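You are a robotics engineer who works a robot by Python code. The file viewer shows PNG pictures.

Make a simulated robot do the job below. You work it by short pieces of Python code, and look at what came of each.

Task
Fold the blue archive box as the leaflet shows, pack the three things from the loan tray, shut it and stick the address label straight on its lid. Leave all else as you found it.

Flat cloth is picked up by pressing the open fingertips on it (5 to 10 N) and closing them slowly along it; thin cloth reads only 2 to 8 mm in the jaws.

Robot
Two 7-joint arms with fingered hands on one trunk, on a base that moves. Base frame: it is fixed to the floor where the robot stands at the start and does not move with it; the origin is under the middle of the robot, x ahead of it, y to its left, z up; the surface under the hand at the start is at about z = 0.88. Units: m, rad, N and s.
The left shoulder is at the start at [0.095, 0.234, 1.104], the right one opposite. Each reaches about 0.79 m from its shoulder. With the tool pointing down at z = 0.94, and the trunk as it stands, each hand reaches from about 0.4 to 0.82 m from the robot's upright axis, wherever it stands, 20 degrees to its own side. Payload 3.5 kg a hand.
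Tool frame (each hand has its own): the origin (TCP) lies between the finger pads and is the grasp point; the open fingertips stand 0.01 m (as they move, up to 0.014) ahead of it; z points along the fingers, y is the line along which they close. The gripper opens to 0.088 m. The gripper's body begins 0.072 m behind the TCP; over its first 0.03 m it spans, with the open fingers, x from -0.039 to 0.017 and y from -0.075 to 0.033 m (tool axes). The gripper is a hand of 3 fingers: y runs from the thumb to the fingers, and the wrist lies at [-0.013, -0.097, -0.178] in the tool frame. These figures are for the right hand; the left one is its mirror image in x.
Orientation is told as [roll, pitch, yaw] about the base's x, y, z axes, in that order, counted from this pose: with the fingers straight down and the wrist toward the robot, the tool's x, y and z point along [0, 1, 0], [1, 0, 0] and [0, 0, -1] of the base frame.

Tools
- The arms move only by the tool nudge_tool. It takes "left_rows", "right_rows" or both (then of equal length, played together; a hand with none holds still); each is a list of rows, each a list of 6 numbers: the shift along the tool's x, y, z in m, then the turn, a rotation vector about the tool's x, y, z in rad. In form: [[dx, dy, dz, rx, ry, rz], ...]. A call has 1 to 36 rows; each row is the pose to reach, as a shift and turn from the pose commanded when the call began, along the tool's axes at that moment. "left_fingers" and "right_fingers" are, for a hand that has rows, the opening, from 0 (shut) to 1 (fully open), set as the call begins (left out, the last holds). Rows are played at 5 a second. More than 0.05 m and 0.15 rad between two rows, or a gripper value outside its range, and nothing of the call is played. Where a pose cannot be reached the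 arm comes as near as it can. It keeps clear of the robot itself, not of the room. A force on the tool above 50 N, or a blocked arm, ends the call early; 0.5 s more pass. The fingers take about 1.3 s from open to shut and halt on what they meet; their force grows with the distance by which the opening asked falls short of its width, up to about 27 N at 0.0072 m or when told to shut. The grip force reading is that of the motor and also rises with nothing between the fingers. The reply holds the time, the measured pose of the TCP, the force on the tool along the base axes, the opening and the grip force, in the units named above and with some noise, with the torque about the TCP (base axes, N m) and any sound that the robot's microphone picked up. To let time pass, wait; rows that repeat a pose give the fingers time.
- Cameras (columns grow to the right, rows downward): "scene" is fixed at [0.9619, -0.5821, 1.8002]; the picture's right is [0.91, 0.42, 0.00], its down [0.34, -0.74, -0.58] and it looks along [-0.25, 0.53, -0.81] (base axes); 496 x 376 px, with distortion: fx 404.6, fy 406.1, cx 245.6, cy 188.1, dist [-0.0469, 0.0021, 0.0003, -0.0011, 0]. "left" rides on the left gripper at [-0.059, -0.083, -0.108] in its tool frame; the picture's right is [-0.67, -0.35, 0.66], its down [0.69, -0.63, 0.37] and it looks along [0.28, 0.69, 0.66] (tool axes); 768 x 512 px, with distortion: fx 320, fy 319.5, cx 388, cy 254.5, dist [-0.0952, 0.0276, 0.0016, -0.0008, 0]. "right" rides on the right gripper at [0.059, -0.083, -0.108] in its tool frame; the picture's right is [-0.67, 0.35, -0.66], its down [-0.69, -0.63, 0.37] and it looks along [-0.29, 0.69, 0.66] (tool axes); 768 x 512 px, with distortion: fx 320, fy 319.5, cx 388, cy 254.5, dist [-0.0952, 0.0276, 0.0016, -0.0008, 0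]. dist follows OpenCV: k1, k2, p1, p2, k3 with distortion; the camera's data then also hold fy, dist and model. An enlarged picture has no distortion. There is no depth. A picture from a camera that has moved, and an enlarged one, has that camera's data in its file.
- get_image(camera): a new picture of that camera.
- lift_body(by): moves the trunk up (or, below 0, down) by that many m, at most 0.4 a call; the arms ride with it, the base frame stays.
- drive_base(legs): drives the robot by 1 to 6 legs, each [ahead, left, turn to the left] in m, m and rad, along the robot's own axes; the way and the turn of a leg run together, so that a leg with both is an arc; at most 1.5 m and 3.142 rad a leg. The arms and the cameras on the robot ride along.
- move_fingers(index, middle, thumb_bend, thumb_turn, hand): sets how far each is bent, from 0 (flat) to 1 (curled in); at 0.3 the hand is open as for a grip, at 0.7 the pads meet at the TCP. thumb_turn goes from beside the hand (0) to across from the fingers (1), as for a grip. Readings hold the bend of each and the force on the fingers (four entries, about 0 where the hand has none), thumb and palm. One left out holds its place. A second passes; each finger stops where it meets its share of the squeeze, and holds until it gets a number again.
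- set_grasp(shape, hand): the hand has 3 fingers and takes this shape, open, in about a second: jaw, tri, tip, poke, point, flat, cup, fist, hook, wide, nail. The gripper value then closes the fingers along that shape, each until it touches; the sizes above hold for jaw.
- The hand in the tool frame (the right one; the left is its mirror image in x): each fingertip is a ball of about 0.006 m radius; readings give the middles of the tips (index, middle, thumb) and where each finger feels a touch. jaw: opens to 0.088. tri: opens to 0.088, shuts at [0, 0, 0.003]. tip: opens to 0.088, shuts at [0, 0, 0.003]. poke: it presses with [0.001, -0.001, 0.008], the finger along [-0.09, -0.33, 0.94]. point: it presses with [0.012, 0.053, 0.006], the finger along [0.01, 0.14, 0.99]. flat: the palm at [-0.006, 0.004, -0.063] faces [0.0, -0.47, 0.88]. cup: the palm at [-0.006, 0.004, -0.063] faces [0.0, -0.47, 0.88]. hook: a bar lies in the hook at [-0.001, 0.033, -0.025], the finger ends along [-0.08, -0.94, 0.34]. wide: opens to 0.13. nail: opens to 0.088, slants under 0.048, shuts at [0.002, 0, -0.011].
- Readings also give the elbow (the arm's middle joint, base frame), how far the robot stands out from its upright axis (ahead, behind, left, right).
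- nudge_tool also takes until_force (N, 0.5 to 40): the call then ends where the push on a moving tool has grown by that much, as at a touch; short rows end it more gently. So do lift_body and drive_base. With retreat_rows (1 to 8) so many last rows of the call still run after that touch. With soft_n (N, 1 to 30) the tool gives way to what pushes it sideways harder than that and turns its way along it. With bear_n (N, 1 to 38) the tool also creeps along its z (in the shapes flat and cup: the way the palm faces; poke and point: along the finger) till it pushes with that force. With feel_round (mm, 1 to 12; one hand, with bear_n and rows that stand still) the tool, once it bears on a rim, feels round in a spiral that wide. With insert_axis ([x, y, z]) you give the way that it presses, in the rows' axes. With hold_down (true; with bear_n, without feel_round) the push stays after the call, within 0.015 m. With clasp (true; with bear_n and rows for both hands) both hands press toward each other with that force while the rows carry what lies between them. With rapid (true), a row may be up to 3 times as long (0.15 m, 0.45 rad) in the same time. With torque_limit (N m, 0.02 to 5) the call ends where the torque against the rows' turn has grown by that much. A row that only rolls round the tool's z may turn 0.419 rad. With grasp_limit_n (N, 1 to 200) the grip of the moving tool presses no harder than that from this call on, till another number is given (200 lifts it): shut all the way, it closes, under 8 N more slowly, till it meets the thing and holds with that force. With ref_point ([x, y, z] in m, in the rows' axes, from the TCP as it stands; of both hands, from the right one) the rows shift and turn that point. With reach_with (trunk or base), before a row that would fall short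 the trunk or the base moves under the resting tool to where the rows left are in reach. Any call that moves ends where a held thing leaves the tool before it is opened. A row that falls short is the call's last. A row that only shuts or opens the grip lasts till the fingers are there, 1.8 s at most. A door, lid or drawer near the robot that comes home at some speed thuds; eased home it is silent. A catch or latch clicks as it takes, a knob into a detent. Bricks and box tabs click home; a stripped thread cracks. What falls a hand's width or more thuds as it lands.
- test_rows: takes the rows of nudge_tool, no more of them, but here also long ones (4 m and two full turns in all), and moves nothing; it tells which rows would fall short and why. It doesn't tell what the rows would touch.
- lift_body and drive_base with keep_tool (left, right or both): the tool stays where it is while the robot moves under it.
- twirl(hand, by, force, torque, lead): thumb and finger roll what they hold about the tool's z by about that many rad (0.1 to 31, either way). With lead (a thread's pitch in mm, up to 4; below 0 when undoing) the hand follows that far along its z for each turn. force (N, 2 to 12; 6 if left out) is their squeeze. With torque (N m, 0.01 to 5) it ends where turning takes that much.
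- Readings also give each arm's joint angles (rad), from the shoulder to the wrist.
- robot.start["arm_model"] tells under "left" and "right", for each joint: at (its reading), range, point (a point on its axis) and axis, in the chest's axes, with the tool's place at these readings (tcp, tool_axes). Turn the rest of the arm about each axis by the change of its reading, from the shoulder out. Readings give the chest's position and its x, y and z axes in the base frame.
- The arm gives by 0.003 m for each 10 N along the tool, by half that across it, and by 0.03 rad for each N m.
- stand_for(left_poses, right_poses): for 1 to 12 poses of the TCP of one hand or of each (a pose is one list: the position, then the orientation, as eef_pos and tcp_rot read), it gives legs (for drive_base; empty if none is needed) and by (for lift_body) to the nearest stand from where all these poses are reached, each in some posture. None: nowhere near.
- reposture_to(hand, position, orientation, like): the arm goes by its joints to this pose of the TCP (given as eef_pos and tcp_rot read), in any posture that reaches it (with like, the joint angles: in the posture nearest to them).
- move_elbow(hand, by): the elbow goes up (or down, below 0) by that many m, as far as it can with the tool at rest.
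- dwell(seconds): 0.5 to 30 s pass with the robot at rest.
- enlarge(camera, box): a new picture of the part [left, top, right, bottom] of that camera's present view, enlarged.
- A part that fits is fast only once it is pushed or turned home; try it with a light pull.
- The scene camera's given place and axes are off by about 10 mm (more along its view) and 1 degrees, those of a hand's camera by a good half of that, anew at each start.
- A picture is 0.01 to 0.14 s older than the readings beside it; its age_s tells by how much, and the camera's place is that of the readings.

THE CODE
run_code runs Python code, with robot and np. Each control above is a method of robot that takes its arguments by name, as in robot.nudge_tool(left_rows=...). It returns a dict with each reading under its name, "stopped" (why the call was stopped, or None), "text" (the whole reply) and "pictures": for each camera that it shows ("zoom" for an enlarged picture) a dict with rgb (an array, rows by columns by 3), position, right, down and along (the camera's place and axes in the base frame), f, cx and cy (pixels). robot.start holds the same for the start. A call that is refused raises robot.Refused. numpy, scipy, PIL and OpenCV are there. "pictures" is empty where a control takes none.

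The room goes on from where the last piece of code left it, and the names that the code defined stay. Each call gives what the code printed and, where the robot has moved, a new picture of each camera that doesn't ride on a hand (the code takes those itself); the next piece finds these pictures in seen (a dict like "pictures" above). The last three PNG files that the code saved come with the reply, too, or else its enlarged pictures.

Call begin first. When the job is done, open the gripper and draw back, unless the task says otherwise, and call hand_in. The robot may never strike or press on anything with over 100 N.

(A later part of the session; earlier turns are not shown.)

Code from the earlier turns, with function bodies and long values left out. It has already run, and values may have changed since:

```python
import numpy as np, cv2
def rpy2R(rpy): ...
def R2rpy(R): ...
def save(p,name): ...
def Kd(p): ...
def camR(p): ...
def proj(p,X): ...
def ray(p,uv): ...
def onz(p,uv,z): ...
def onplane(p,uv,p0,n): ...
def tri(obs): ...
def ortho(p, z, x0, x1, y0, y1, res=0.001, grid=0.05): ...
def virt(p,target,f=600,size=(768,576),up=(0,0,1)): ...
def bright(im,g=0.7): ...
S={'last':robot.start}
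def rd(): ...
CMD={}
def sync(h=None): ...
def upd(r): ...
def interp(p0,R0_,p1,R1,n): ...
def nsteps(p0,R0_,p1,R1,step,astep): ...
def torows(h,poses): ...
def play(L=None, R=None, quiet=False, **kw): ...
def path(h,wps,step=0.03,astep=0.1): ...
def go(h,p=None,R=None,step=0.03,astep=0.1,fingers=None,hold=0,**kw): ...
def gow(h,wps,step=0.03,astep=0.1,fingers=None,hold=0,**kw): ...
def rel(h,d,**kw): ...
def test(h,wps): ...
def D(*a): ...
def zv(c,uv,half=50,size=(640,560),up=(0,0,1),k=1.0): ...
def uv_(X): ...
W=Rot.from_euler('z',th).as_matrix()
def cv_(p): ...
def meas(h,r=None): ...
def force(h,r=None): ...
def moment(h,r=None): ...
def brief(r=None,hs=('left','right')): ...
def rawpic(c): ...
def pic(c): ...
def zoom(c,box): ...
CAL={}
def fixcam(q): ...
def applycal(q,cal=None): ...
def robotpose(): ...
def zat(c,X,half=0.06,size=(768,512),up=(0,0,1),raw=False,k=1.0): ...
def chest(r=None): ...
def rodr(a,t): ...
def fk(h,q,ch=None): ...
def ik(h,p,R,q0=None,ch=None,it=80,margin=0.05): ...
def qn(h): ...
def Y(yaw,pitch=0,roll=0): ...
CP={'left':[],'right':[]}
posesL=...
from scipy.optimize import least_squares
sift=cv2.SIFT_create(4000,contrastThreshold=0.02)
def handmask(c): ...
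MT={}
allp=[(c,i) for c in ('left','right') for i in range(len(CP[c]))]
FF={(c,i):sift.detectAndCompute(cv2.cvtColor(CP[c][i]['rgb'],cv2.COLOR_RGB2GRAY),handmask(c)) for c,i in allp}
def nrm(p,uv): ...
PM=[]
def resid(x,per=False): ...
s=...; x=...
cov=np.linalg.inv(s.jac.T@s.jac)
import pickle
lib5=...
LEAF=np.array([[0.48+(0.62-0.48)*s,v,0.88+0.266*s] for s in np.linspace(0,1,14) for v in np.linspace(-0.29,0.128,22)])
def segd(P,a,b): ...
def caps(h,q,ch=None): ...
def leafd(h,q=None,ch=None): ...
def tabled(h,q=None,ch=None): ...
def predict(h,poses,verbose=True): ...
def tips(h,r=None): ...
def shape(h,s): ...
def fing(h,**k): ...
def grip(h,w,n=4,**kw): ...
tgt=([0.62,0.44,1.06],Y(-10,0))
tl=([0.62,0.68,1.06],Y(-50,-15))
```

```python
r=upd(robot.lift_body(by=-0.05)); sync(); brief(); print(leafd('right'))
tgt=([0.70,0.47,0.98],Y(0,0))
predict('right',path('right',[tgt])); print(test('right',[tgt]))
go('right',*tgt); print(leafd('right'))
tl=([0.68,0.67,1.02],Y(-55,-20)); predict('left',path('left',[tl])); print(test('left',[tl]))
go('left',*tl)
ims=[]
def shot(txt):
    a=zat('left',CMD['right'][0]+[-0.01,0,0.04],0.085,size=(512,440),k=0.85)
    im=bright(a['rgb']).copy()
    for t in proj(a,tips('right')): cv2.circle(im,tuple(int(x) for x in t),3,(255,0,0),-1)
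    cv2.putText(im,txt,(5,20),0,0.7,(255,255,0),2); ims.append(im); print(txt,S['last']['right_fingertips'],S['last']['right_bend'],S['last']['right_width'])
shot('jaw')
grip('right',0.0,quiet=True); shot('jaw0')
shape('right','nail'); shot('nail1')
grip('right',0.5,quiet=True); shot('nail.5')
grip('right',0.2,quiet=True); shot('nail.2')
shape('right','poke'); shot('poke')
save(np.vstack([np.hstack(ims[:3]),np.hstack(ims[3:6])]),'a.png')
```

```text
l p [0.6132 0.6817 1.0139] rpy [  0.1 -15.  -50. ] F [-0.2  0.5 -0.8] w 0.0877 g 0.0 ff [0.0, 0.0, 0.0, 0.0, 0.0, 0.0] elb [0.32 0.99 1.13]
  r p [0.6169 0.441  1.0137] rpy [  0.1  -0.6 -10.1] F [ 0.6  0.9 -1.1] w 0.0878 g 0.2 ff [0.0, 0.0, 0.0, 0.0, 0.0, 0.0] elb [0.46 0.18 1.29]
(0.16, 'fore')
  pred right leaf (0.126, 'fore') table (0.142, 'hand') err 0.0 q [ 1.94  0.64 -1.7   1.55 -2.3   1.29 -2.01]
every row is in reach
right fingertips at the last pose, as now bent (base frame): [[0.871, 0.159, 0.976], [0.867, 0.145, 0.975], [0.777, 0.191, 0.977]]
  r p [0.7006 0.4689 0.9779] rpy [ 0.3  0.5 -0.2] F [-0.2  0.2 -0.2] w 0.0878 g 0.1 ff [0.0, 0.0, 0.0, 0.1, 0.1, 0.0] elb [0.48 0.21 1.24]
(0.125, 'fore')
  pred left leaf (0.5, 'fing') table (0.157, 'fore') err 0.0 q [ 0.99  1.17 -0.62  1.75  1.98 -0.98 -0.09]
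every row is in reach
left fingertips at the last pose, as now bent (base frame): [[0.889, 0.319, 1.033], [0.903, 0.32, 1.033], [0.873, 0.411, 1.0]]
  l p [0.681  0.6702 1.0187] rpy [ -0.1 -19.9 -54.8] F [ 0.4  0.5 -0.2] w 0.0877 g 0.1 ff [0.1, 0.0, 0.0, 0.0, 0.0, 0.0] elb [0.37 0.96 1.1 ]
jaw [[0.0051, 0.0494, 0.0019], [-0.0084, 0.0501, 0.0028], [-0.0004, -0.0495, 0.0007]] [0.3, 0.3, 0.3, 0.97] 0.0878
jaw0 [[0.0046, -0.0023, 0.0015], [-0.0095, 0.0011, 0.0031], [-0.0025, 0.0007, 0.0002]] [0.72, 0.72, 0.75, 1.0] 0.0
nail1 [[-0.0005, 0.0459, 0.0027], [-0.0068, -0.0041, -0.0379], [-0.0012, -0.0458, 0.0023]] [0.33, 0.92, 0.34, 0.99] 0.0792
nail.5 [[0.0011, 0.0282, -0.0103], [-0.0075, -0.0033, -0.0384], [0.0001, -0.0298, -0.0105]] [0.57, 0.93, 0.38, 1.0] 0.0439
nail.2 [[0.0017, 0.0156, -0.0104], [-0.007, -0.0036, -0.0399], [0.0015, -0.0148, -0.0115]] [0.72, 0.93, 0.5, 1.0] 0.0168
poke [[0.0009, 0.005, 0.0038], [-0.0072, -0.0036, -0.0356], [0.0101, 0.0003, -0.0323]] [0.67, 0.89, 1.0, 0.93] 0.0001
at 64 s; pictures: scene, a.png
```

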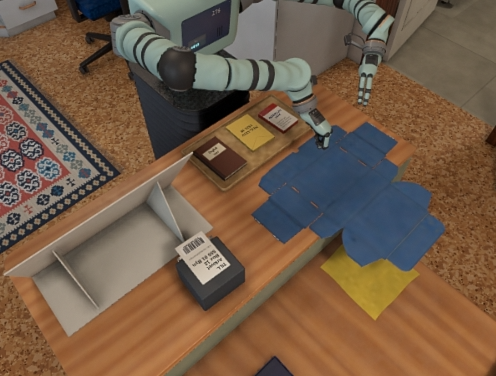

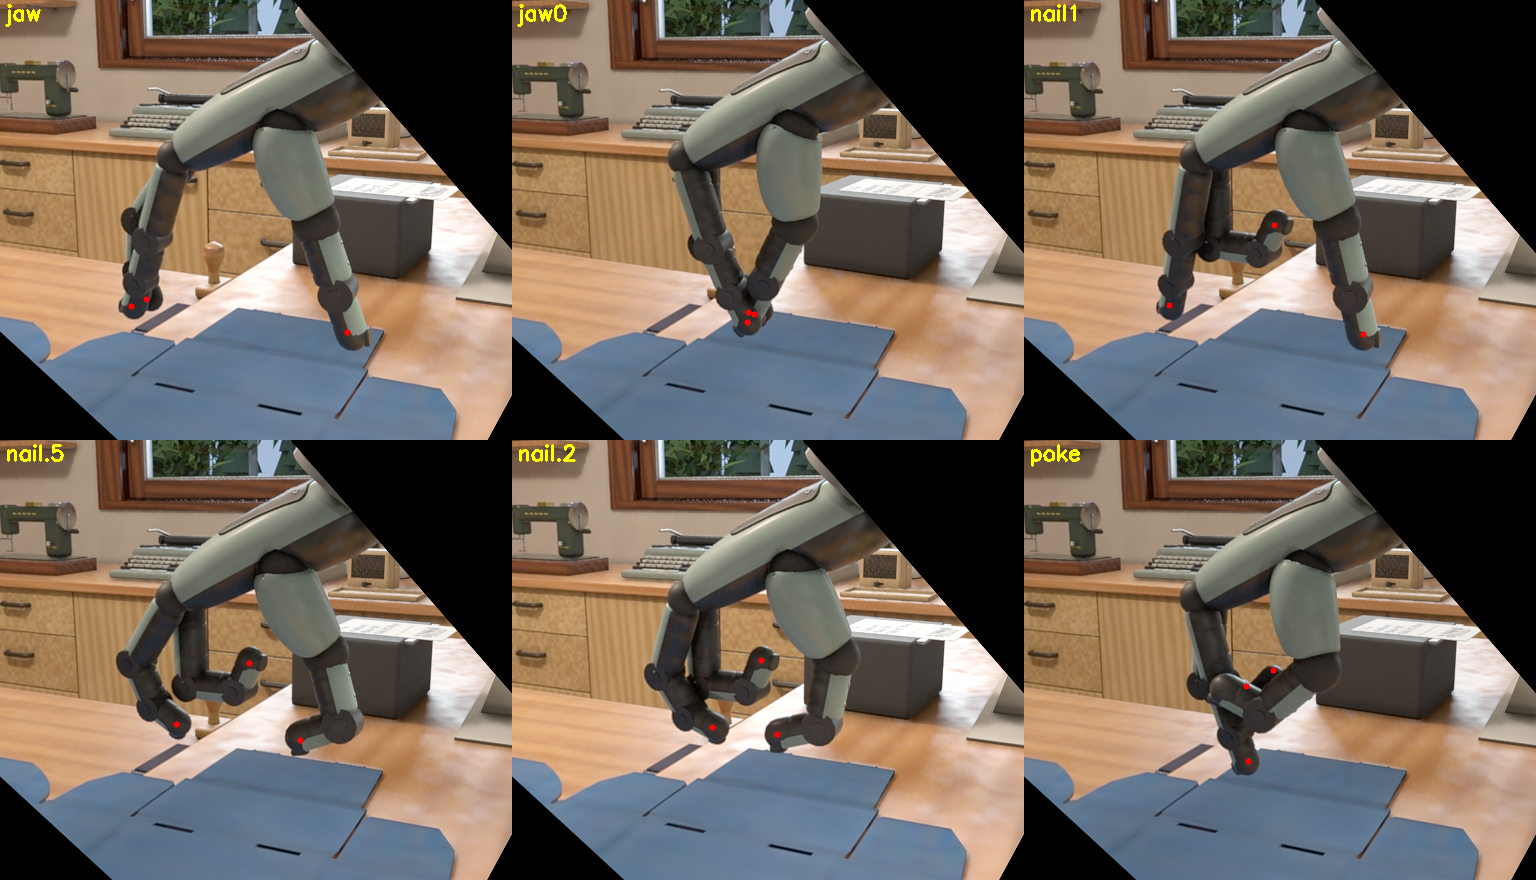

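```python
ims=[]
def shot2(txt,ctr,half=0.035):
    a=zat('left',ctr,half,size=(640,440),k=0.9)
    im=bright(a['rgb'],0.55).copy()
    for t in proj(a,tips('right')): cv2.circle(im,tuple(int(x) for x in t),3,(255,0,0),-1)
    for t in tips('right')[[0,2]]:
        ang=np.linspace(0,2*np.pi,30); c=t+0.006*np.c_[np.cos(ang),0*ang,np.sin(ang)]
        cv2.polylines(im,[proj(a,c).astype(np.int32)],True,(0,255,0),1)
    cv2.putText(im,txt,(5,20),0,0.7,(255,255,0),2); ims.append(im); print(txt,S['last']['right_fingertips'],S['last']['right_bend'],S['last']['right_width'])
shape('right','nail'); grip('right',0.54,quiet=True)
shot2('nail.54',CMD['right'][0]+[0,0,0.012],0.03)
grip('right',0.35,quiet=True); shot2('nail.35',CMD['right'][0]+[0,0,0.012],0.03)
grip('right',0.7,quiet=True); shot2('nail.7',CMD['right'][0]+[0,0,0.012],0.035)
grip('right',0.05,quiet=True); shot2('nail.05',CMD['right'][0]+[0,0,0.012],0.03)
save(np.vstack([np.hstack(ims[:2]),np.hstack(ims[2:4])]),'a.png')
```

```text
nail.54 [[-0.0006, 0.0286, -0.0103], [-0.0075, -0.0028, -0.0406], [0.0001, -0.0297, -0.011]] [0.55, 0.93, 0.38, 1.0] 0.0473
nail.35 [[0.0011, 0.0208, -0.0096], [-0.008, -0.0032, -0.0392], [0.0008, -0.0214, -0.0119]] [0.66, 0.93, 0.47, 1.0] 0.0312
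nail.7 [[0.0001, 0.0367, -0.0034], [-0.008, -0.0032, -0.0392], [-0.0001, -0.037, -0.0049]] [0.44, 0.93, 0.38, 1.0] 0.061
nail.05 [[0.0025, 0.0081, -0.0102], [-0.0083, -0.0033, -0.0397], [0.0021, -0.0084, -0.012]] [0.74, 0.93, 0.5, 1.0] 0.005
at 73 s; pictures: scene, a.png
```

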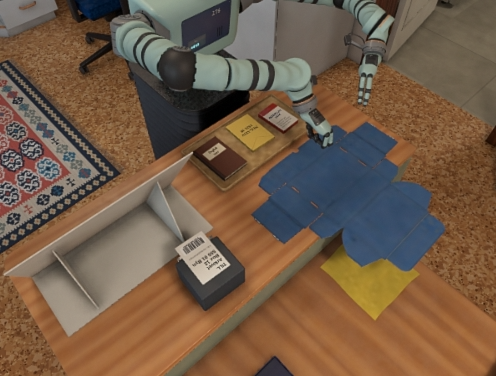

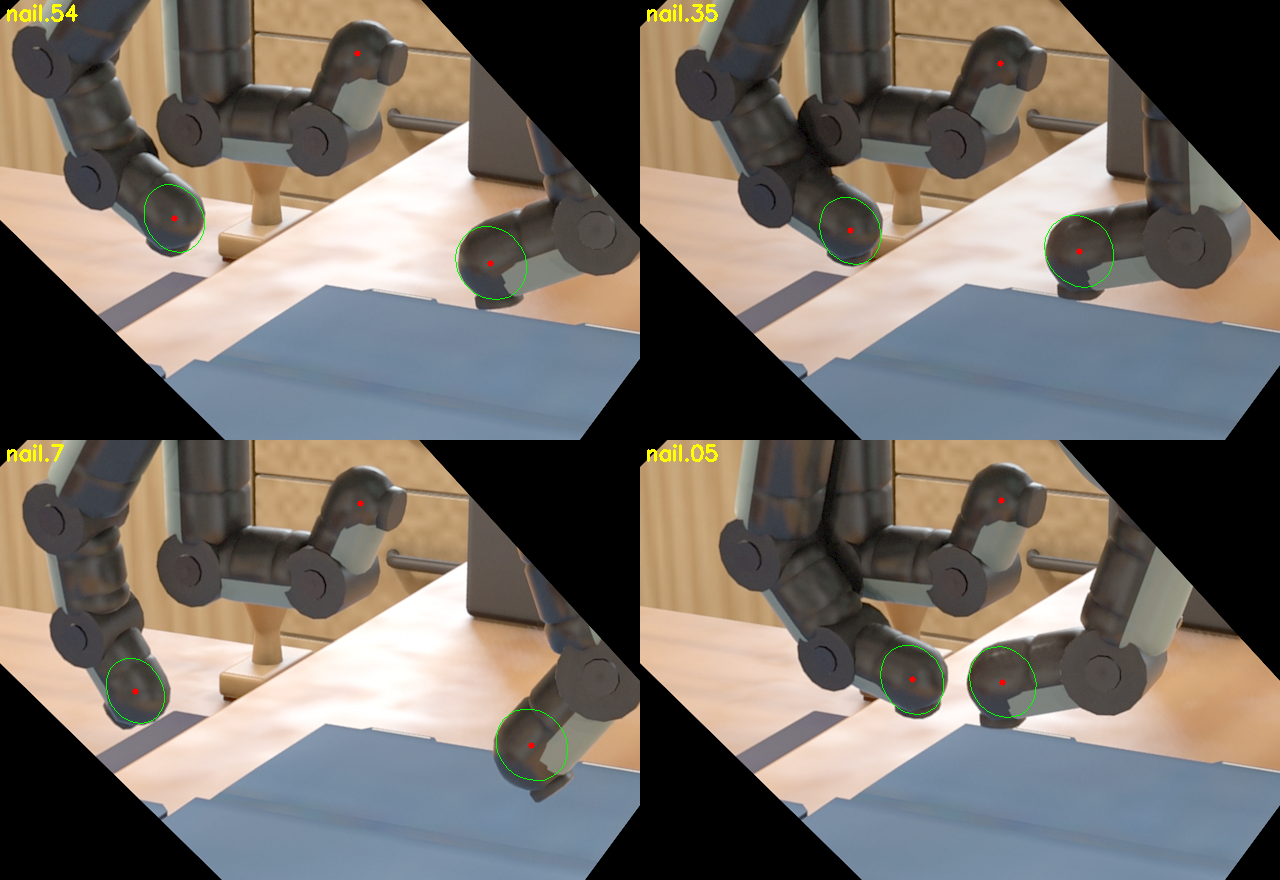

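```python
shape('right','jaw')
go('left',[0.62,0.70,1.08],Y(-30,0),quiet=True)
go('right',[0.72,0.38,1.00],Y(0,0),quiet=True); print(leafd('right'))
r=upd(robot.drive_base(legs=[[0,0.11,0]])); sync(); print(robotpose()); brief()
tgt=([0.757,0.48,0.91],Y(0,0)); predict('right',path('right',[tgt])); print(test('right',[tgt]))
go('right',*tgt)
r=go('right',[0.757,0.48,0.88],Y(0,0),step=0.003,until_force=2.0)
print(tips('right'), leafd('right'))
```

```text
(0.089, 'fore')
(np.float64(0.11326731063306128), np.float64(0.5915015438204313), np.float64(0.17030800551563388))
  l p [0.6221 0.8088 1.0778] rpy [ -0.1  -0.2 -29.7] F [-0.6  0.3 -0.6] w 0.0877 g 0.0 ff [0.1, 0.0, 0.0, 0.0, 0.0, 0.1] elb [0.35 1.08 1.19]
  r p [0.718  0.4875 0.9982] rpy [ 0.2  0.5 -0.2] F [ 0.1  0.4 -0.4] w 0.0853 g 0.0 ff [0.0, 0.0, 0.0, 0.0, 0.0, 0.0] elb [0.45 0.25 1.26]
  pred right leaf (0.138, 'fore') table (0.072, 'hand') err 0.0 q [ 1.74  0.76 -1.74  1.42 -2.31  1.04 -2.1 ]
every row is in reach
right fingertips at the last pose, as now bent (base frame): [[0.93, 0.147, 0.909], [0.924, 0.134, 0.908], [0.836, 0.18, 0.91]]
  r p [0.7575 0.4809 0.9111] rpy [ 0.2  0.1 -0.2] F [-0.2  0.2 -0.6] w 0.0853 g 0.0 ff [0.1, 0.1, 0.0, 0.1, 0.1, 0.1] elb [0.47 0.27 1.19]
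  r p [0.7574 0.4801 0.8926] rpy [ 0.2  0.  -0.2] F [-0.5 -0.  -1.3] w 0.0853 g 0.0 ff [0.0, 0.0, 0.0, 0.1, 0.1, 0.1] elb [0.48 0.27 1.19]
  STOPPED: stopped in row 8 (right hand): the force on the tool changed by as much as was asked; the commanded pose now lies on the row's line, as far along as the tool got
  # stopped in row 8 (right hand): the force on the tool changed by as much as was asked; the commanded pose now lies on the row's line, as far along as the tool got
[[0.80722512 0.48439392 0.89041351]
 [0.80787076 0.47089427 0.88937301]
 [0.70780859 0.48048981 0.8919006 ]] (0.137, 'fore')
at 82 s; pictures: scene
```

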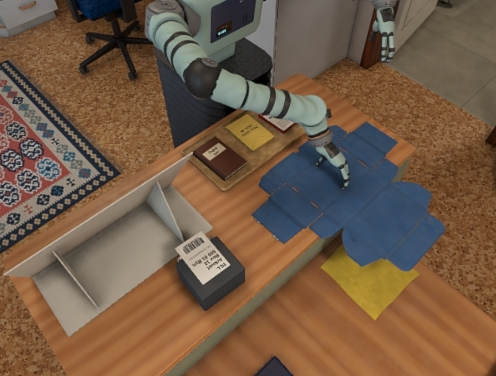

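```python
p0=CMD['right'][0].copy()
r=go('right',p0,Y(0,-1.2),hold=3,bear_n=6)
print(tips('right'))
r=rel('right',[0,0.03,0],step=0.005,bear_n=6)
print(r['text'])
pl=pic('left'); save(ortho(pl,0.882,0.55,1.12,0.18,0.9,0.0008),'a.png')
```

```text
r p [0.759  0.4803 0.8905] rpy [-0.2 -1.6  0.3] F [-0.9 -1.3  5.7] w 0.0848 g 0.0 ff [0.0, 3.2, 0.0, 0.1, 1.8, 0.1] elb [0.48 0.27 1.18]
  # right_touch [None, [-0.0079, 0.0524, 0.0096], [0.0, -0.0504, 0.0066]]
[[0.80886034 0.48505539 0.8896771 ]
 [0.80884352 0.47025365 0.88933364]
 [0.70847992 0.47966263 0.88848522]]
  r p [0.7586 0.509  0.8916] rpy [-0.3 -1.7  0.1] F [ 0.  -2.2  5.3] w 0.0788 g 0.1 ff [0.1, 4.5, 0.0, 0.0, 1.2, 0.1] elb [0.49 0.29 1.18]
  # right_touch [None, [-0.0068, 0.0527, 0.0098], [0.0003, -0.0502, 0.0074]]
time: 85.0
left_eef_pos: [0.8781, 0.5168, 1.0784]
left_tcp_rot: [-0.001, -0.003, -0.905]
left_ft_force: [0.1, 0.3, 0.9]
left_moment: [0.03, 0.0, 0.0]
left_width: 0.0877
left_grasp_force: 0.0
left_shape: jaw
left_bend: [0.3, 0.3, 0.3, 0.97]
left_finger forces: [0.0, 0.0, 0.1, 0.0, 0.0, 0.0]
left_fingertips: [[-0.0058, 0.0492, 0.0021], [0.0087, 0.0497, 0.0024], [0.0001, -0.0506, 0.0001]]
left_joint angles: [1.356, 1.391, -0.84, 1.991, 1.906, -1.403, 0.853]
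left_elbow: [0.7287, 0.8679, 1.1935]
right_eef_pos: [0.894, 0.1878, 0.8916]
right_tcp_rot: [-0.005, -0.029, -0.383]
right_ft_force: [-0.8, -2.1, 5.3]
right_moment: [-0.13, -0.11, -0.06]
right_width: 0.0788
right_grasp_force: 0.1
right_shape: jaw
right_bend: [0.31, 0.3, 0.36, 0.98]
right_finger forces: [0.1, 4.5, 0.0, 0.0, 1.2, 0.1]
right_fingertips: [[0.0045, 0.0498, 0.0022], [-0.0089, 0.0495, 0.0023], [0.0001, -0.0503, 0.0015]]
right_touch: [-, [-0.0068, 0.0527, 0.0098], [0.0003, -0.0502, 0.0074]]
right_joint angles: [1.719, 0.663, -1.752, 1.363, -2.381, 1.038, -2.026]
right_elbow: [0.5605, 0.089, 1.1802]
right joints allow a turn about the tool's z of: [1.222, -0.524]
trunk travel left (down, up): [-0.224, 0.231]
robot x, y, heading: [0.3265, 0.5058, -0.381]
stands out: [0.706, 0.251, 0.553, 0.375]
chest position: [0.3426, 0.4991, 1.1468]
chest axes: [[0.9181, -0.3694, -0.1438], [0.3732, 0.9278, -0.0005], [0.1336, -0.0532, 0.9896]]
at 85 s; pictures: scene, a.png
```

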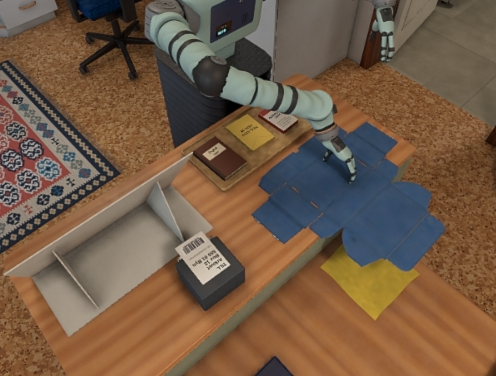

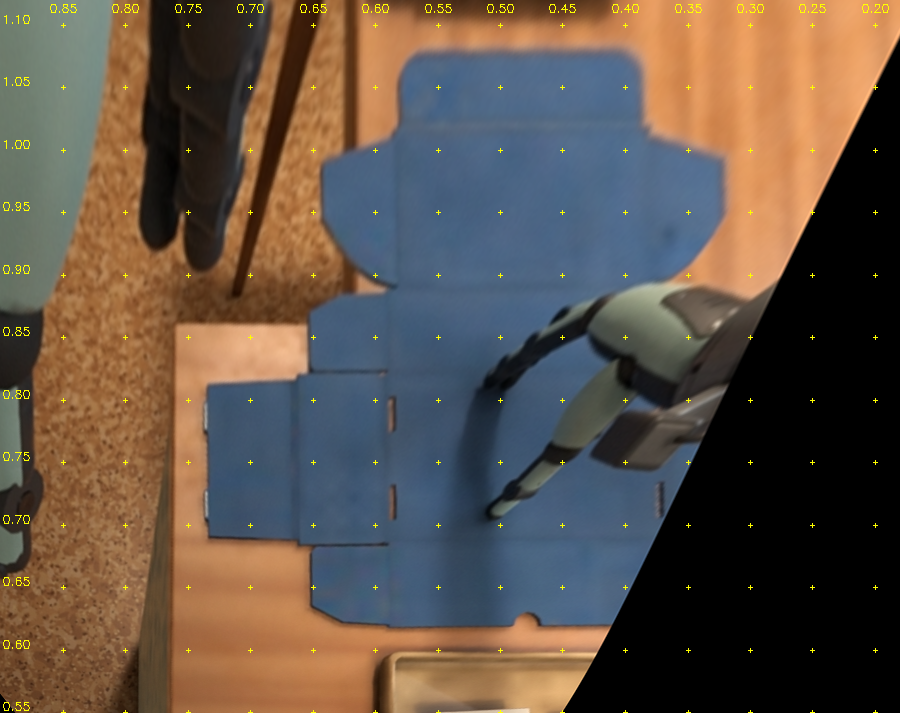

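```python
rel('right',[0,0,0.02],quiet=True)
r=shape('right','wide'); print(r['right_fingertips'], r['right_bend'])
go('right',[0.752,0.48,0.90],Y(0,0),quiet=True)
print(tips('right'))
r=go('right',[0.752,0.48,0.865],Y(0,0),step=0.003,until_force=2.0)
r=go('right',None,None,hold=3,bear_n=6)
print(tips('right'))
r=rel('right',[0,0.02,0],step=0.004,bear_n=6)
pl=pic('left'); save(ortho(pl,0.882,0.55,1.12,0.18,0.9,0.0008),'a.png')
```

```text
[[0.0049, 0.0701, -0.0119], [-0.0099, 0.0701, -0.0097], [-0.0005, -0.0697, -0.0118]] [0.13, 0.16, 0.0, 1.0]
[[0.82134885 0.48581775 0.90990398]
 [0.8221998  0.47152678 0.9079587 ]
 [0.6800699  0.47985861 0.90961169]]
  r p [0.7514 0.4805 0.8777] rpy [0.1 0.2 0.2] F [-0.4  0.5  0.8] w 0.1302 g 0.1 ff [0.0, 0.3, 0.0, 0.0, 0.1, 0.0] elb [0.48 0.27 1.17]
  STOPPED: stopped in row 8 (right hand): the force on the tool changed by as much as was asked; the commanded pose now lies on the row's line, as far along as the tool got
  # stopped in row 8 (right hand): the force on the tool changed by as much as was asked; the commanded pose now lies on the row's line, as far along as the tool got
  # right_touch [None, [-0.0079, 0.0729, -0.0058], None]
  r p [0.751  0.481  0.8761] rpy [ 0.  -0.1  0.1] F [-2.5  0.3  5.8] w 0.1302 g 0.1 ff [0.0, 6.0, 0.0, 0.1, 0.1, 0.1] elb [0.48 0.27 1.18]
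  # right_touch [None, [-0.0095, 0.0752, -0.0067], None]
[[0.8211422  0.48608826 0.88964037]
 [0.8227746  0.47179145 0.88754358]
 [0.67985481 0.48040957 0.88865777]]
  r p [0.7523 0.4996 0.8767] rpy [ 0.1 -0.1 -0.1] F [ 0.2 -1.9  6.1] w 0.1302 g 0.1 ff [0.1, 5.4, 0.0, 0.0, 0.0, 0.0] elb [0.48 0.29 1.18]
  # right_touch [None, [-0.0087, 0.0757, -0.0054], None]
at 95 s; pictures: scene, a.png
```

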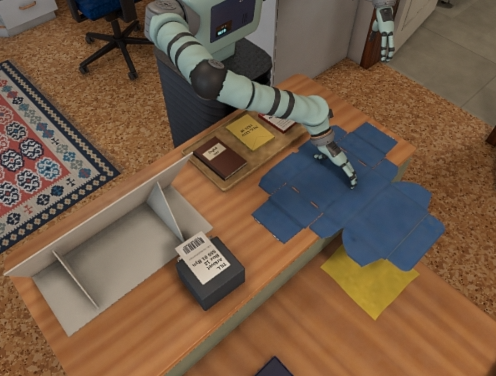

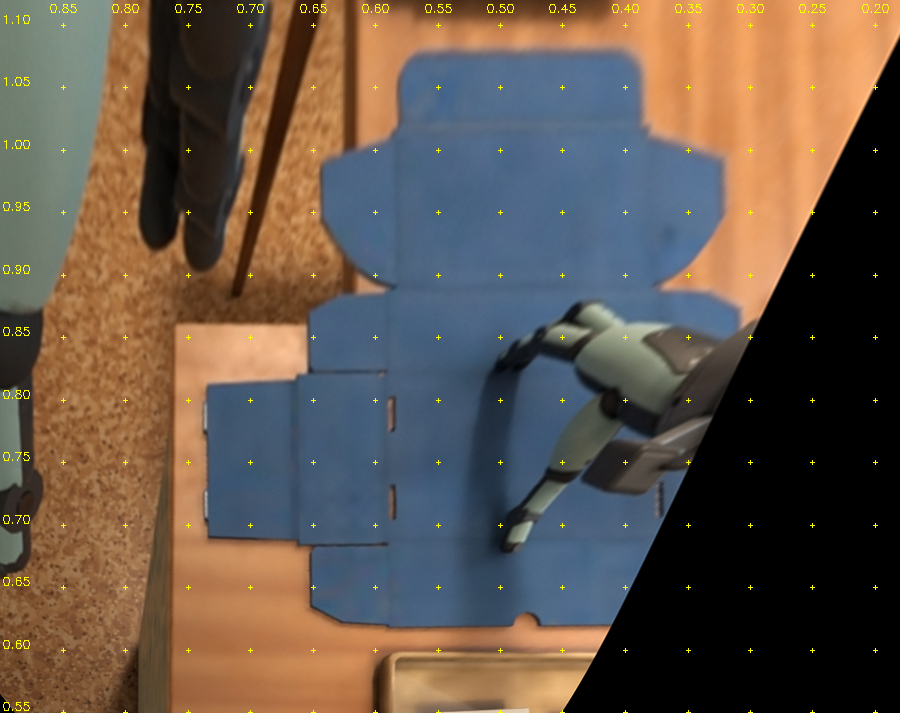

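```python
go('right',[0.70,0.55,0.985],Y(0,0),quiet=True)
go('left',[0.68,0.76,1.025],Y(-55,-20),quiet=True)
ims=[]; FT=[]
def shot(txt):
    a=zat('left',CMD['right'][0]+[0.015,0,0.045],0.085,size=(512,400),k=0.8)
    im=bright(a['rgb']).copy()
    for t in proj(a,tips('right')): cv2.circle(im,tuple(int(x) for x in t),3,(255,0,0),-1)
    cv2.putText(im,txt,(5,20),0,0.7,(255,255,0),2); ims.append(im); print(txt,S['last']['right_fingertips'],S['last']['right_bend'],S['last']['right_width'])
shot('wide')
for b in (0.0,0.15,0.3,0.5,0.7,0.85,1.0):
    fing('right',index=b,middle=b,thumb_bend=b if b<0.6 else 0.3,thumb_turn=1.0); shot('b=%.2f'%b)
fing('right',index=0.3,middle=0.3,thumb_bend=0.0,thumb_turn=0.0); shot('turn0')
shape('right','flat'); shot('flat')
shape('right','point'); shot('point')
shape('right','hook'); shot('hook')
save(np.vstack([np.hstack(ims[i:i+3]) for i in (0,3)]),'a.png')
save(np.vstack([np.hstack(ims[i:i+3]) for i in (6,9)]),'b.png')
```

```text
wide [[0.0049, 0.0702, -0.0134], [-0.009, 0.0703, -0.0124], [0.0004, -0.0709, -0.0142]] [0.13, 0.15, 0.0, 1.0] 0.1302
b=0.00 [[0.0103, 0.0813, -0.02], [-0.009, 0.0827, -0.0108], [0.0027, -0.0662, -0.0061]] [0.0, 0.07, 0.04, 0.97] 0.1324
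b=0.15 [[0.0071, 0.0674, -0.0069], [-0.0085, 0.0711, -0.0024], [0.0009, -0.0608, -0.0029]] [0.14, 0.15, 0.16, 0.99] 0.1129
b=0.30 [[0.0052, 0.0495, 0.0024], [-0.0089, 0.0494, 0.003], [-0.0002, -0.0493, 0.0014]] [0.3, 0.3, 0.27, 0.98] 0.0854
b=0.50 [[0.005, 0.028, 0.0047], [-0.0092, 0.0276, 0.0039], [0.0004, -0.029, 0.003]] [0.49, 0.5, 0.51, 1.0] 0.0423
b=0.70 [[0.0048, 0.0063, 0.0038], [-0.0093, 0.0064, 0.0031], [0.0001, -0.0507, 0.001]] [0.69, 0.7, 0.33, 0.98] 0.0422
b=0.85 [[0.0044, -0.0106, -0.0107], [-0.0068, -0.011, -0.0214], [0.0001, -0.0507, 0.001]] [0.8, 0.84, 0.34, 0.98] 0.0274
b=1.00 [[0.003, -0.0144, -0.0358], [-0.0088, -0.0075, -0.0476], [-0.0003, -0.051, 0.001]] [0.92, 0.99, 0.33, 0.99] 0.0374
turn0 [[0.0049, 0.0144, -0.006], [-0.0074, 0.0137, -0.0106], [0.0449, -0.0629, -0.0154]] [0.71, 0.72, 0.06, 0.65] 0.0729
flat [[0.0106, 0.0781, -0.0183], [-0.0082, 0.0858, -0.013], [0.0419, 0.0444, -0.0398]] [0.03, 0.02, 0.33, 0.07] 0.0805
point [[0.0124, 0.0537, -0.0011], [-0.008, -0.0056, -0.045], [0.0158, 0.0277, -0.0226]] [0.28, 0.97, 1.0, 0.63] 0.0
hook [[0.0066, 0.0277, -0.0134], [-0.0091, 0.031, -0.0083], [0.0405, 0.0416, -0.0353]] [0.59, 0.52, 0.74, 0.15] 0.04
at 110 s; pictures: scene, a.png, b.png
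```

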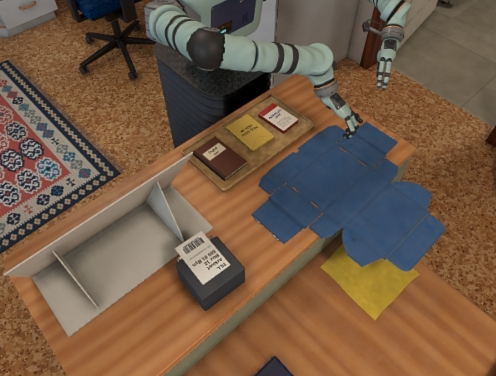

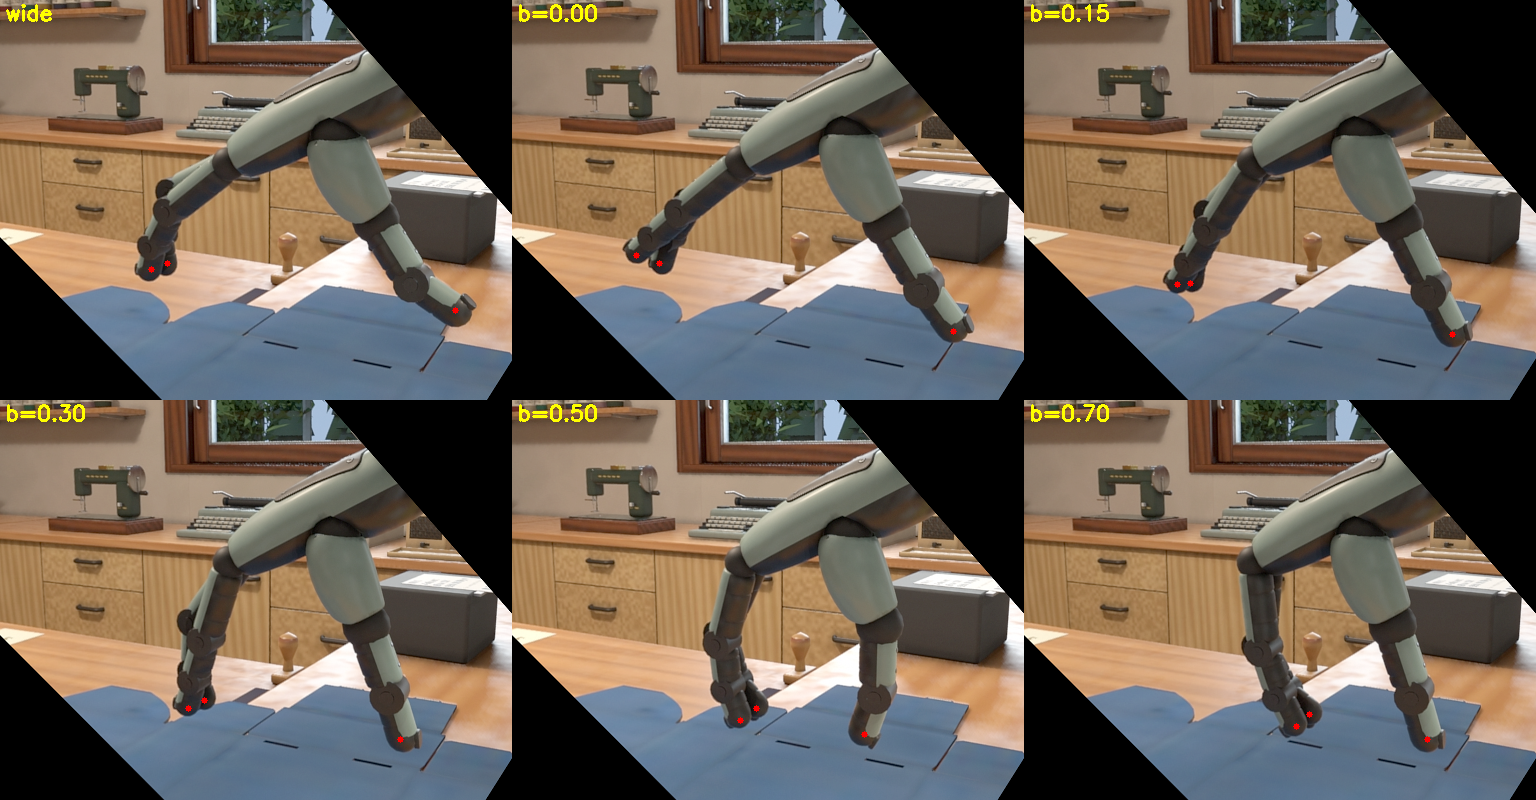

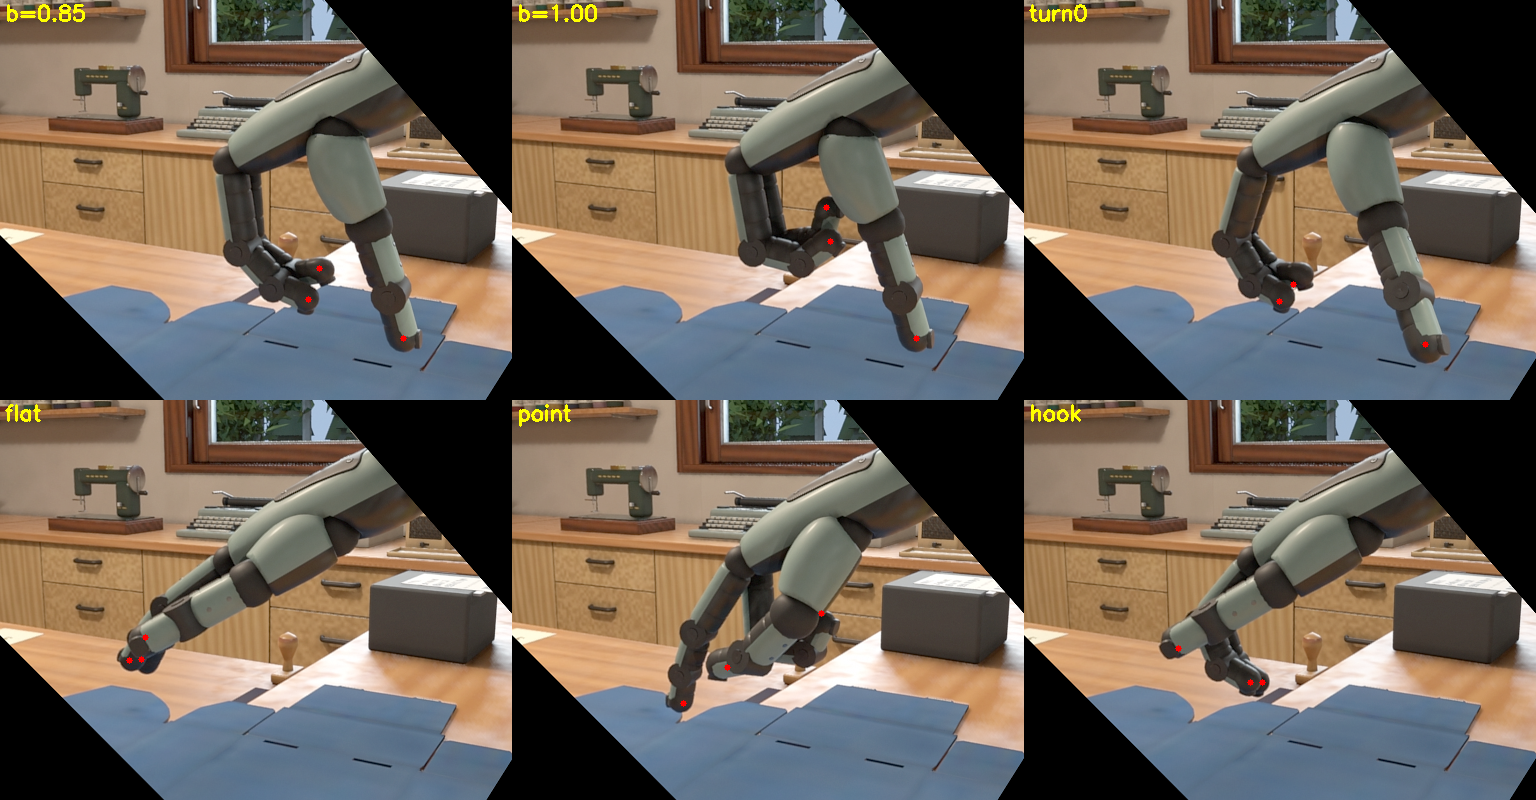

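```python
go('left',[0.62,0.80,1.08],Y(-30,0),quiet=True)
shape('right','jaw'); grip('right',1.0,quiet=True)
fing('right',index=0.1,middle=0.0,thumb_bend=0.0,thumb_turn=1.0); r=upd(robot.dwell(seconds=1.0)); print(r['right_fingertips'])
go('right',[0.745,0.48,0.905],Y(0,2.3),quiet=True)
print(tips('right'))
r=go('right',[0.745,0.48,0.865],None,step=0.003,until_force=2.0)
r=go('right',None,None,hold=3,bear_n=6)
print(tips('right'))
r=rel('right',[0,0.02,0],step=0.004,bear_n=6)
pl=pic('left'); save(ortho(pl,0.882,0.55,1.12,0.18,0.9,0.0008),'a.png')
```

```text
[[0.0084, 0.0718, -0.0111], [-0.0093, 0.0891, -0.0168], [0.0015, -0.0665, -0.0063]]
[[0.81501097 0.49100842 0.9068117 ]
 [0.83263534 0.47335001 0.91156903]
 [0.67666857 0.48358289 0.90875705]]
  r p [0.7437 0.4828 0.8789] rpy [0.4 2.6 0.4] F [0.2 0.5 1.1] w 0.123 g 0.5 ff [1.2, 0.0, 0.0, 0.1, 0.2, 0.0] elb [0.48 0.27 1.18]
  STOPPED: stopped in row 9 (right hand): the force on the tool changed by as much as was asked; the commanded pose now lies on the row's line, as far along as the tool got
  # stopped in row 9 (right hand): the force on the tool changed by as much as was asked; the commanded pose now lies on the row's line, as far along as the tool got
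  # right_touch [[0.0077, 0.0718, -0.0056], None, None]
  r p [0.7432 0.4816 0.8785] rpy [0.4 2.5 0.3] F [-0.1  0.1  5.9] w 0.1236 g 2.6 ff [3.8, 0.0, 0.1, 0.1, 2.1, 0.1] elb [0.48 0.27 1.18]
  # right_touch [[0.0079, 0.072, -0.0067], None, [0.002, -0.0659, -0.0011]]
[[0.81539405 0.49026115 0.88648955]
 [0.83301056 0.47260906 0.89129916]
 [0.6770505  0.48270692 0.88772929]]
  r p [0.7416 0.4996 0.8782] rpy [0.4 2.9 0.2] F [ 0.3 -1.6  4.9] w 0.1271 g 2.4 ff [0.0, 0.0, 0.0, 0.0, 4.7, 0.0] elb [0.48 0.28 1.18]
  # right_touch [None, None, [0.0002, -0.0663, -0.003]]
at 123 s; pictures: scene, a.png
```

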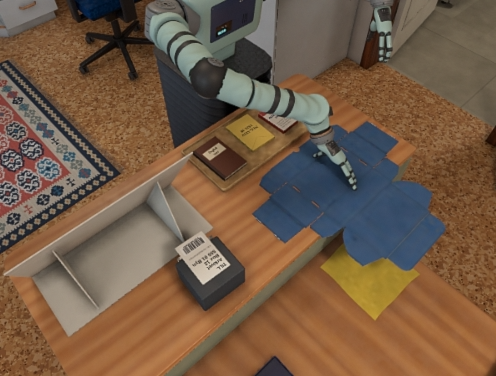

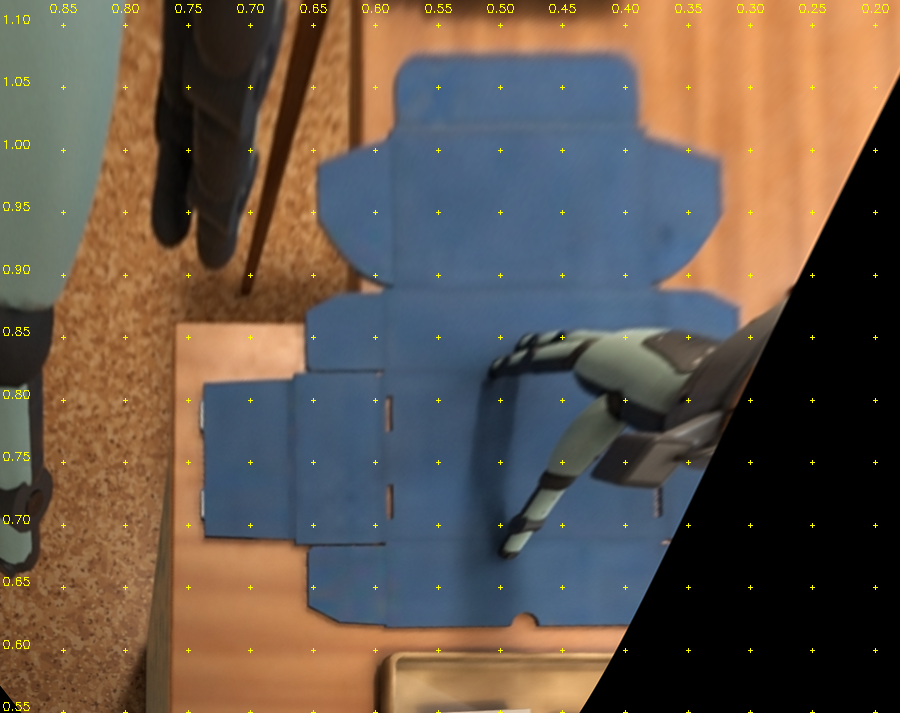

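```python
rel('right',[0,0,0.04],quiet=True)
shape('right','poke'); r=upd(robot.dwell(seconds=0.6)); print(r['right_fingertips'])
go('right',[0.78,0.47,0.905],Y(10,0),quiet=True)
r=go('right',[0.78,0.47,0.875],None,step=0.003,until_force=2.0)
r=go('right',None,None,hold=4,bear_n=8,hold_down=True); print(tips('right'),leafd('right'))
shape('left','nail'); grip('left',0.54,quiet=True); print(S['last']['left_fingertips'])
tl=([0.635,0.614,0.90],Y(0,-4)); predict('left',path('left',[tl])); print(test('left',[tl]))
gow('left',[([0.635,0.63,0.96],Y(0,-4)),tl])
print(tips('left'))
pl=pic('left'); save(pl,'a.png'); save(ortho(pl,0.882,0.55,0.75,0.5,0.72,0.0003,grid=0.01*2),'b.png')
```

```text
[[0.0006, 0.0133, 0.0047], [-0.0085, -0.0038, -0.0378], [0.0276, 0.0347, -0.0247]]
  r p [0.7842 0.471  0.8946] rpy [-0.3 -0.3 10.1] F [-0.5 -0.3  0.8] w 0.0002 g 0.1 ff [0.2, 0.1, 0.0, 0.0, 0.0, 0.0] elb [0.48 0.27 1.17]
  STOPPED: stopped in row 5 (right hand): the force on the tool changed by as much as was asked; the commanded pose now lies on the row's line, as far along as the tool got
  # stopped in row 5 (right hand): the force on the tool changed by as much as was asked; the commanded pose now lies on the row's line, as far along as the tool got
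  r p [0.7821 0.4711 0.8927] rpy [-0.2 -0.3 10.2] F [ 3.  -0.7  6.3] w 0.0002 g 0.1 ff [6.2, 0.0, 0.0, 0.1, 0.0, 0.1] elb [0.48 0.27 1.18]
  # right_touch [[0.0034, 0.0089, 0.0096], None, None]
[[0.78785927 0.47240316 0.8889343 ]
 [0.77875543 0.46281204 0.93190278]
 [0.80992208 0.50524232 0.91768655]] (0.128, 'fore')
[[-0.0001, 0.0291, -0.0113], [0.008, -0.003, -0.0403], [-0.0002, -0.0301, -0.0112]]
  pred left leaf (0.402, 'cam') table (0.061, 'hand') err 0.0 q [ 1.4   0.63 -1.29  1.85  1.19 -1.79  2.11]
every row is in reach
left fingertips at the last pose, as now bent (base frame): [[0.845, 0.321, 0.914], [0.816, 0.341, 0.941], [0.79, 0.343, 0.91]]
  l p [0.6332 0.6148 0.9019] rpy [ 0.1 -4.  -0.2] F [-0.4 -0.9  0. ] w 0.0471 g 0.0 ff [0.0, 0.0, 0.0, 0.0, 0.0, 0.0] elb [0.48 0.91 1.11]
[[0.66144893 0.61457342 0.91520756]
 [0.62742323 0.62274747 0.94189944]
 [0.60240088 0.6146523  0.91096709]]
at 135 s; pictures: scene, a.png, b.png
```

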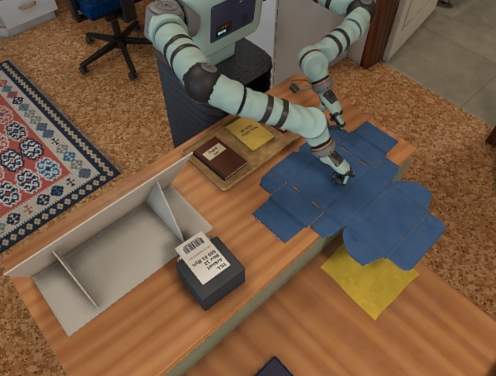

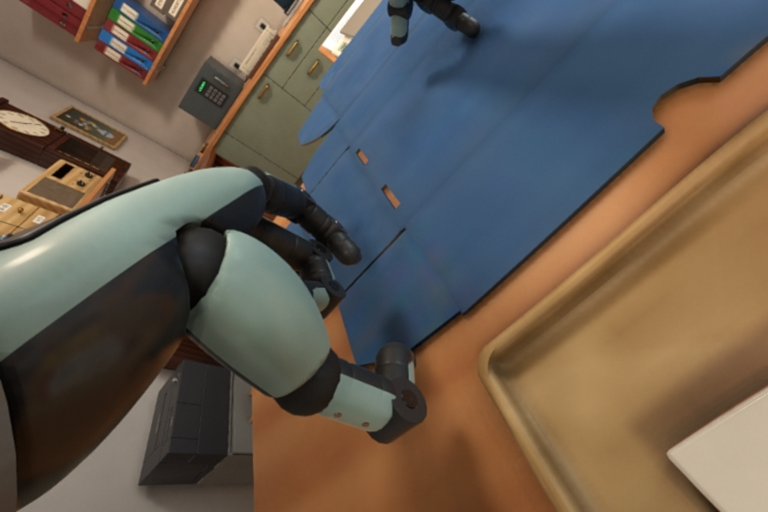

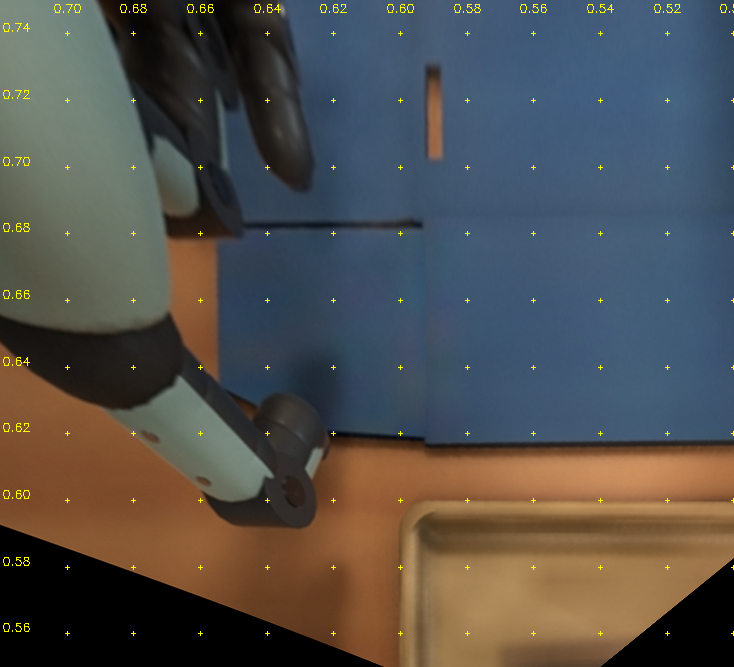

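```python
r=go('left',[0.636,0.613,0.868],None,step=0.003,until_force=1.5)
print(tips('left'))
r=go('left',None,None,hold=3,bear_n=2.5)
print(tips('left'))
for i in range(5):
    r=rel('left',[0.003,0,0],step=0.0015,hold=2); print(tips('left')[2])
save(pic('left'),'a.png')
a=zat('left',tips('left')[2],0.025); save(bright(a['rgb']),'b.png')
```

```text
l p [0.6356 0.6128 0.8783] rpy [ 0.1 -4.  -0.2] F [1.3 1.1 2. ] w 0.0472 g 0.1 ff [0.1, 0.0, 0.0, 0.0, 1.5, 0.0] elb [0.47 0.9  1.09]
  STOPPED: stopped in row 10 (left hand): the force on the tool changed by as much as was asked; the commanded pose now lies on the row's line, as far along as the tool got
  # stopped in row 10 (left hand): the force on the tool changed by as much as was asked; the commanded pose now lies on the row's line, as far along as the tool got
  # left_touch [None, None, [0.0026, -0.0265, -0.0044]]
[[0.66386444 0.6126319  0.89157931]
 [0.62986544 0.62080586 0.91830523]
 [0.60481218 0.61271078 0.88739789]]
  l p [0.636  0.613  0.8783] rpy [ 0.1 -3.8 -0.2] F [-1.1 -0.4  4.6] w 0.0472 g 0.1 ff [0.0, 0.0, 0.0, 0.0, 4.0, 0.0] elb [0.47 0.9  1.09]
  # left_touch [None, None, [0.0026, -0.0271, -0.0044]]
[[0.66426181 0.61278166 0.89152278]
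 [0.63031634 0.62095546 0.91831669]
 [0.60520131 0.61286057 0.88745947]]
  l p [0.6387 0.6127 0.8779] rpy [ 0.  -4.  -0.2] F [-0.8  0.6  3.9] w 0.0472 g 0.0 ff [0.0, 0.0, 0.1, 0.1, 3.6, 0.0] elb [0.47 0.9  1.09]
  # left_touch [None, None, [0.0025, -0.0276, -0.0038]]
[0.60789521 0.61259634 0.8869981 ]
  l p [0.6414 0.6128 0.8783] rpy [ 0.  -3.8 -0.1] F [-0.5 -0.9  3.2] w 0.0473 g 0.0 ff [0.1, 0.0, 0.0, 0.1, 3.7, 0.1] elb [0.47 0.9  1.09]
  # left_touch [None, None, [0.0035, -0.0263, -0.0041]]
[0.60986817 0.61177582 0.88730634]
  l p [0.6446 0.6122 0.8773] rpy [ 0.2 -3.8 -0.2] F [-1.7  0.3  4.1] w 0.0475 g 0.1 ff [0.0, 0.0, 0.0, 0.1, 3.6, 0.0] elb [0.47 0.9  1.09]
  # left_touch [None, None, [0.0032, -0.0275, -0.0039]]
[0.61304394 0.61114819 0.886303  ]
  l p [0.6488 0.6123 0.8785] rpy [ 0.1 -3.8 -0.1] F [-0.3  0.1  2.2] w 0.0473 g 0.1 ff [0.0, 0.0, 0.1, 0.0, 1.9, 0.0] elb [0.47 0.9  1.09]
  # left_touch [None, None, [0.0011, -0.0272, -0.0049]]
[0.61718638 0.61127014 0.88750524]
  l p [0.6503 0.6137 0.8782] rpy [ 0.  -3.8 -0.2] F [-4.3 -0.2  4.3] w 0.0482 g 0.0 ff [0.0, 0.0, 0.0, 0.0, 5.8, 0.0] elb [0.47 0.9  1.09]
  # left_touch [None, None, [-0.0005, -0.0273, -0.0052]]
[0.61869375 0.61267357 0.88723791]
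at 145 s; pictures: scene, a.png, b.png
```

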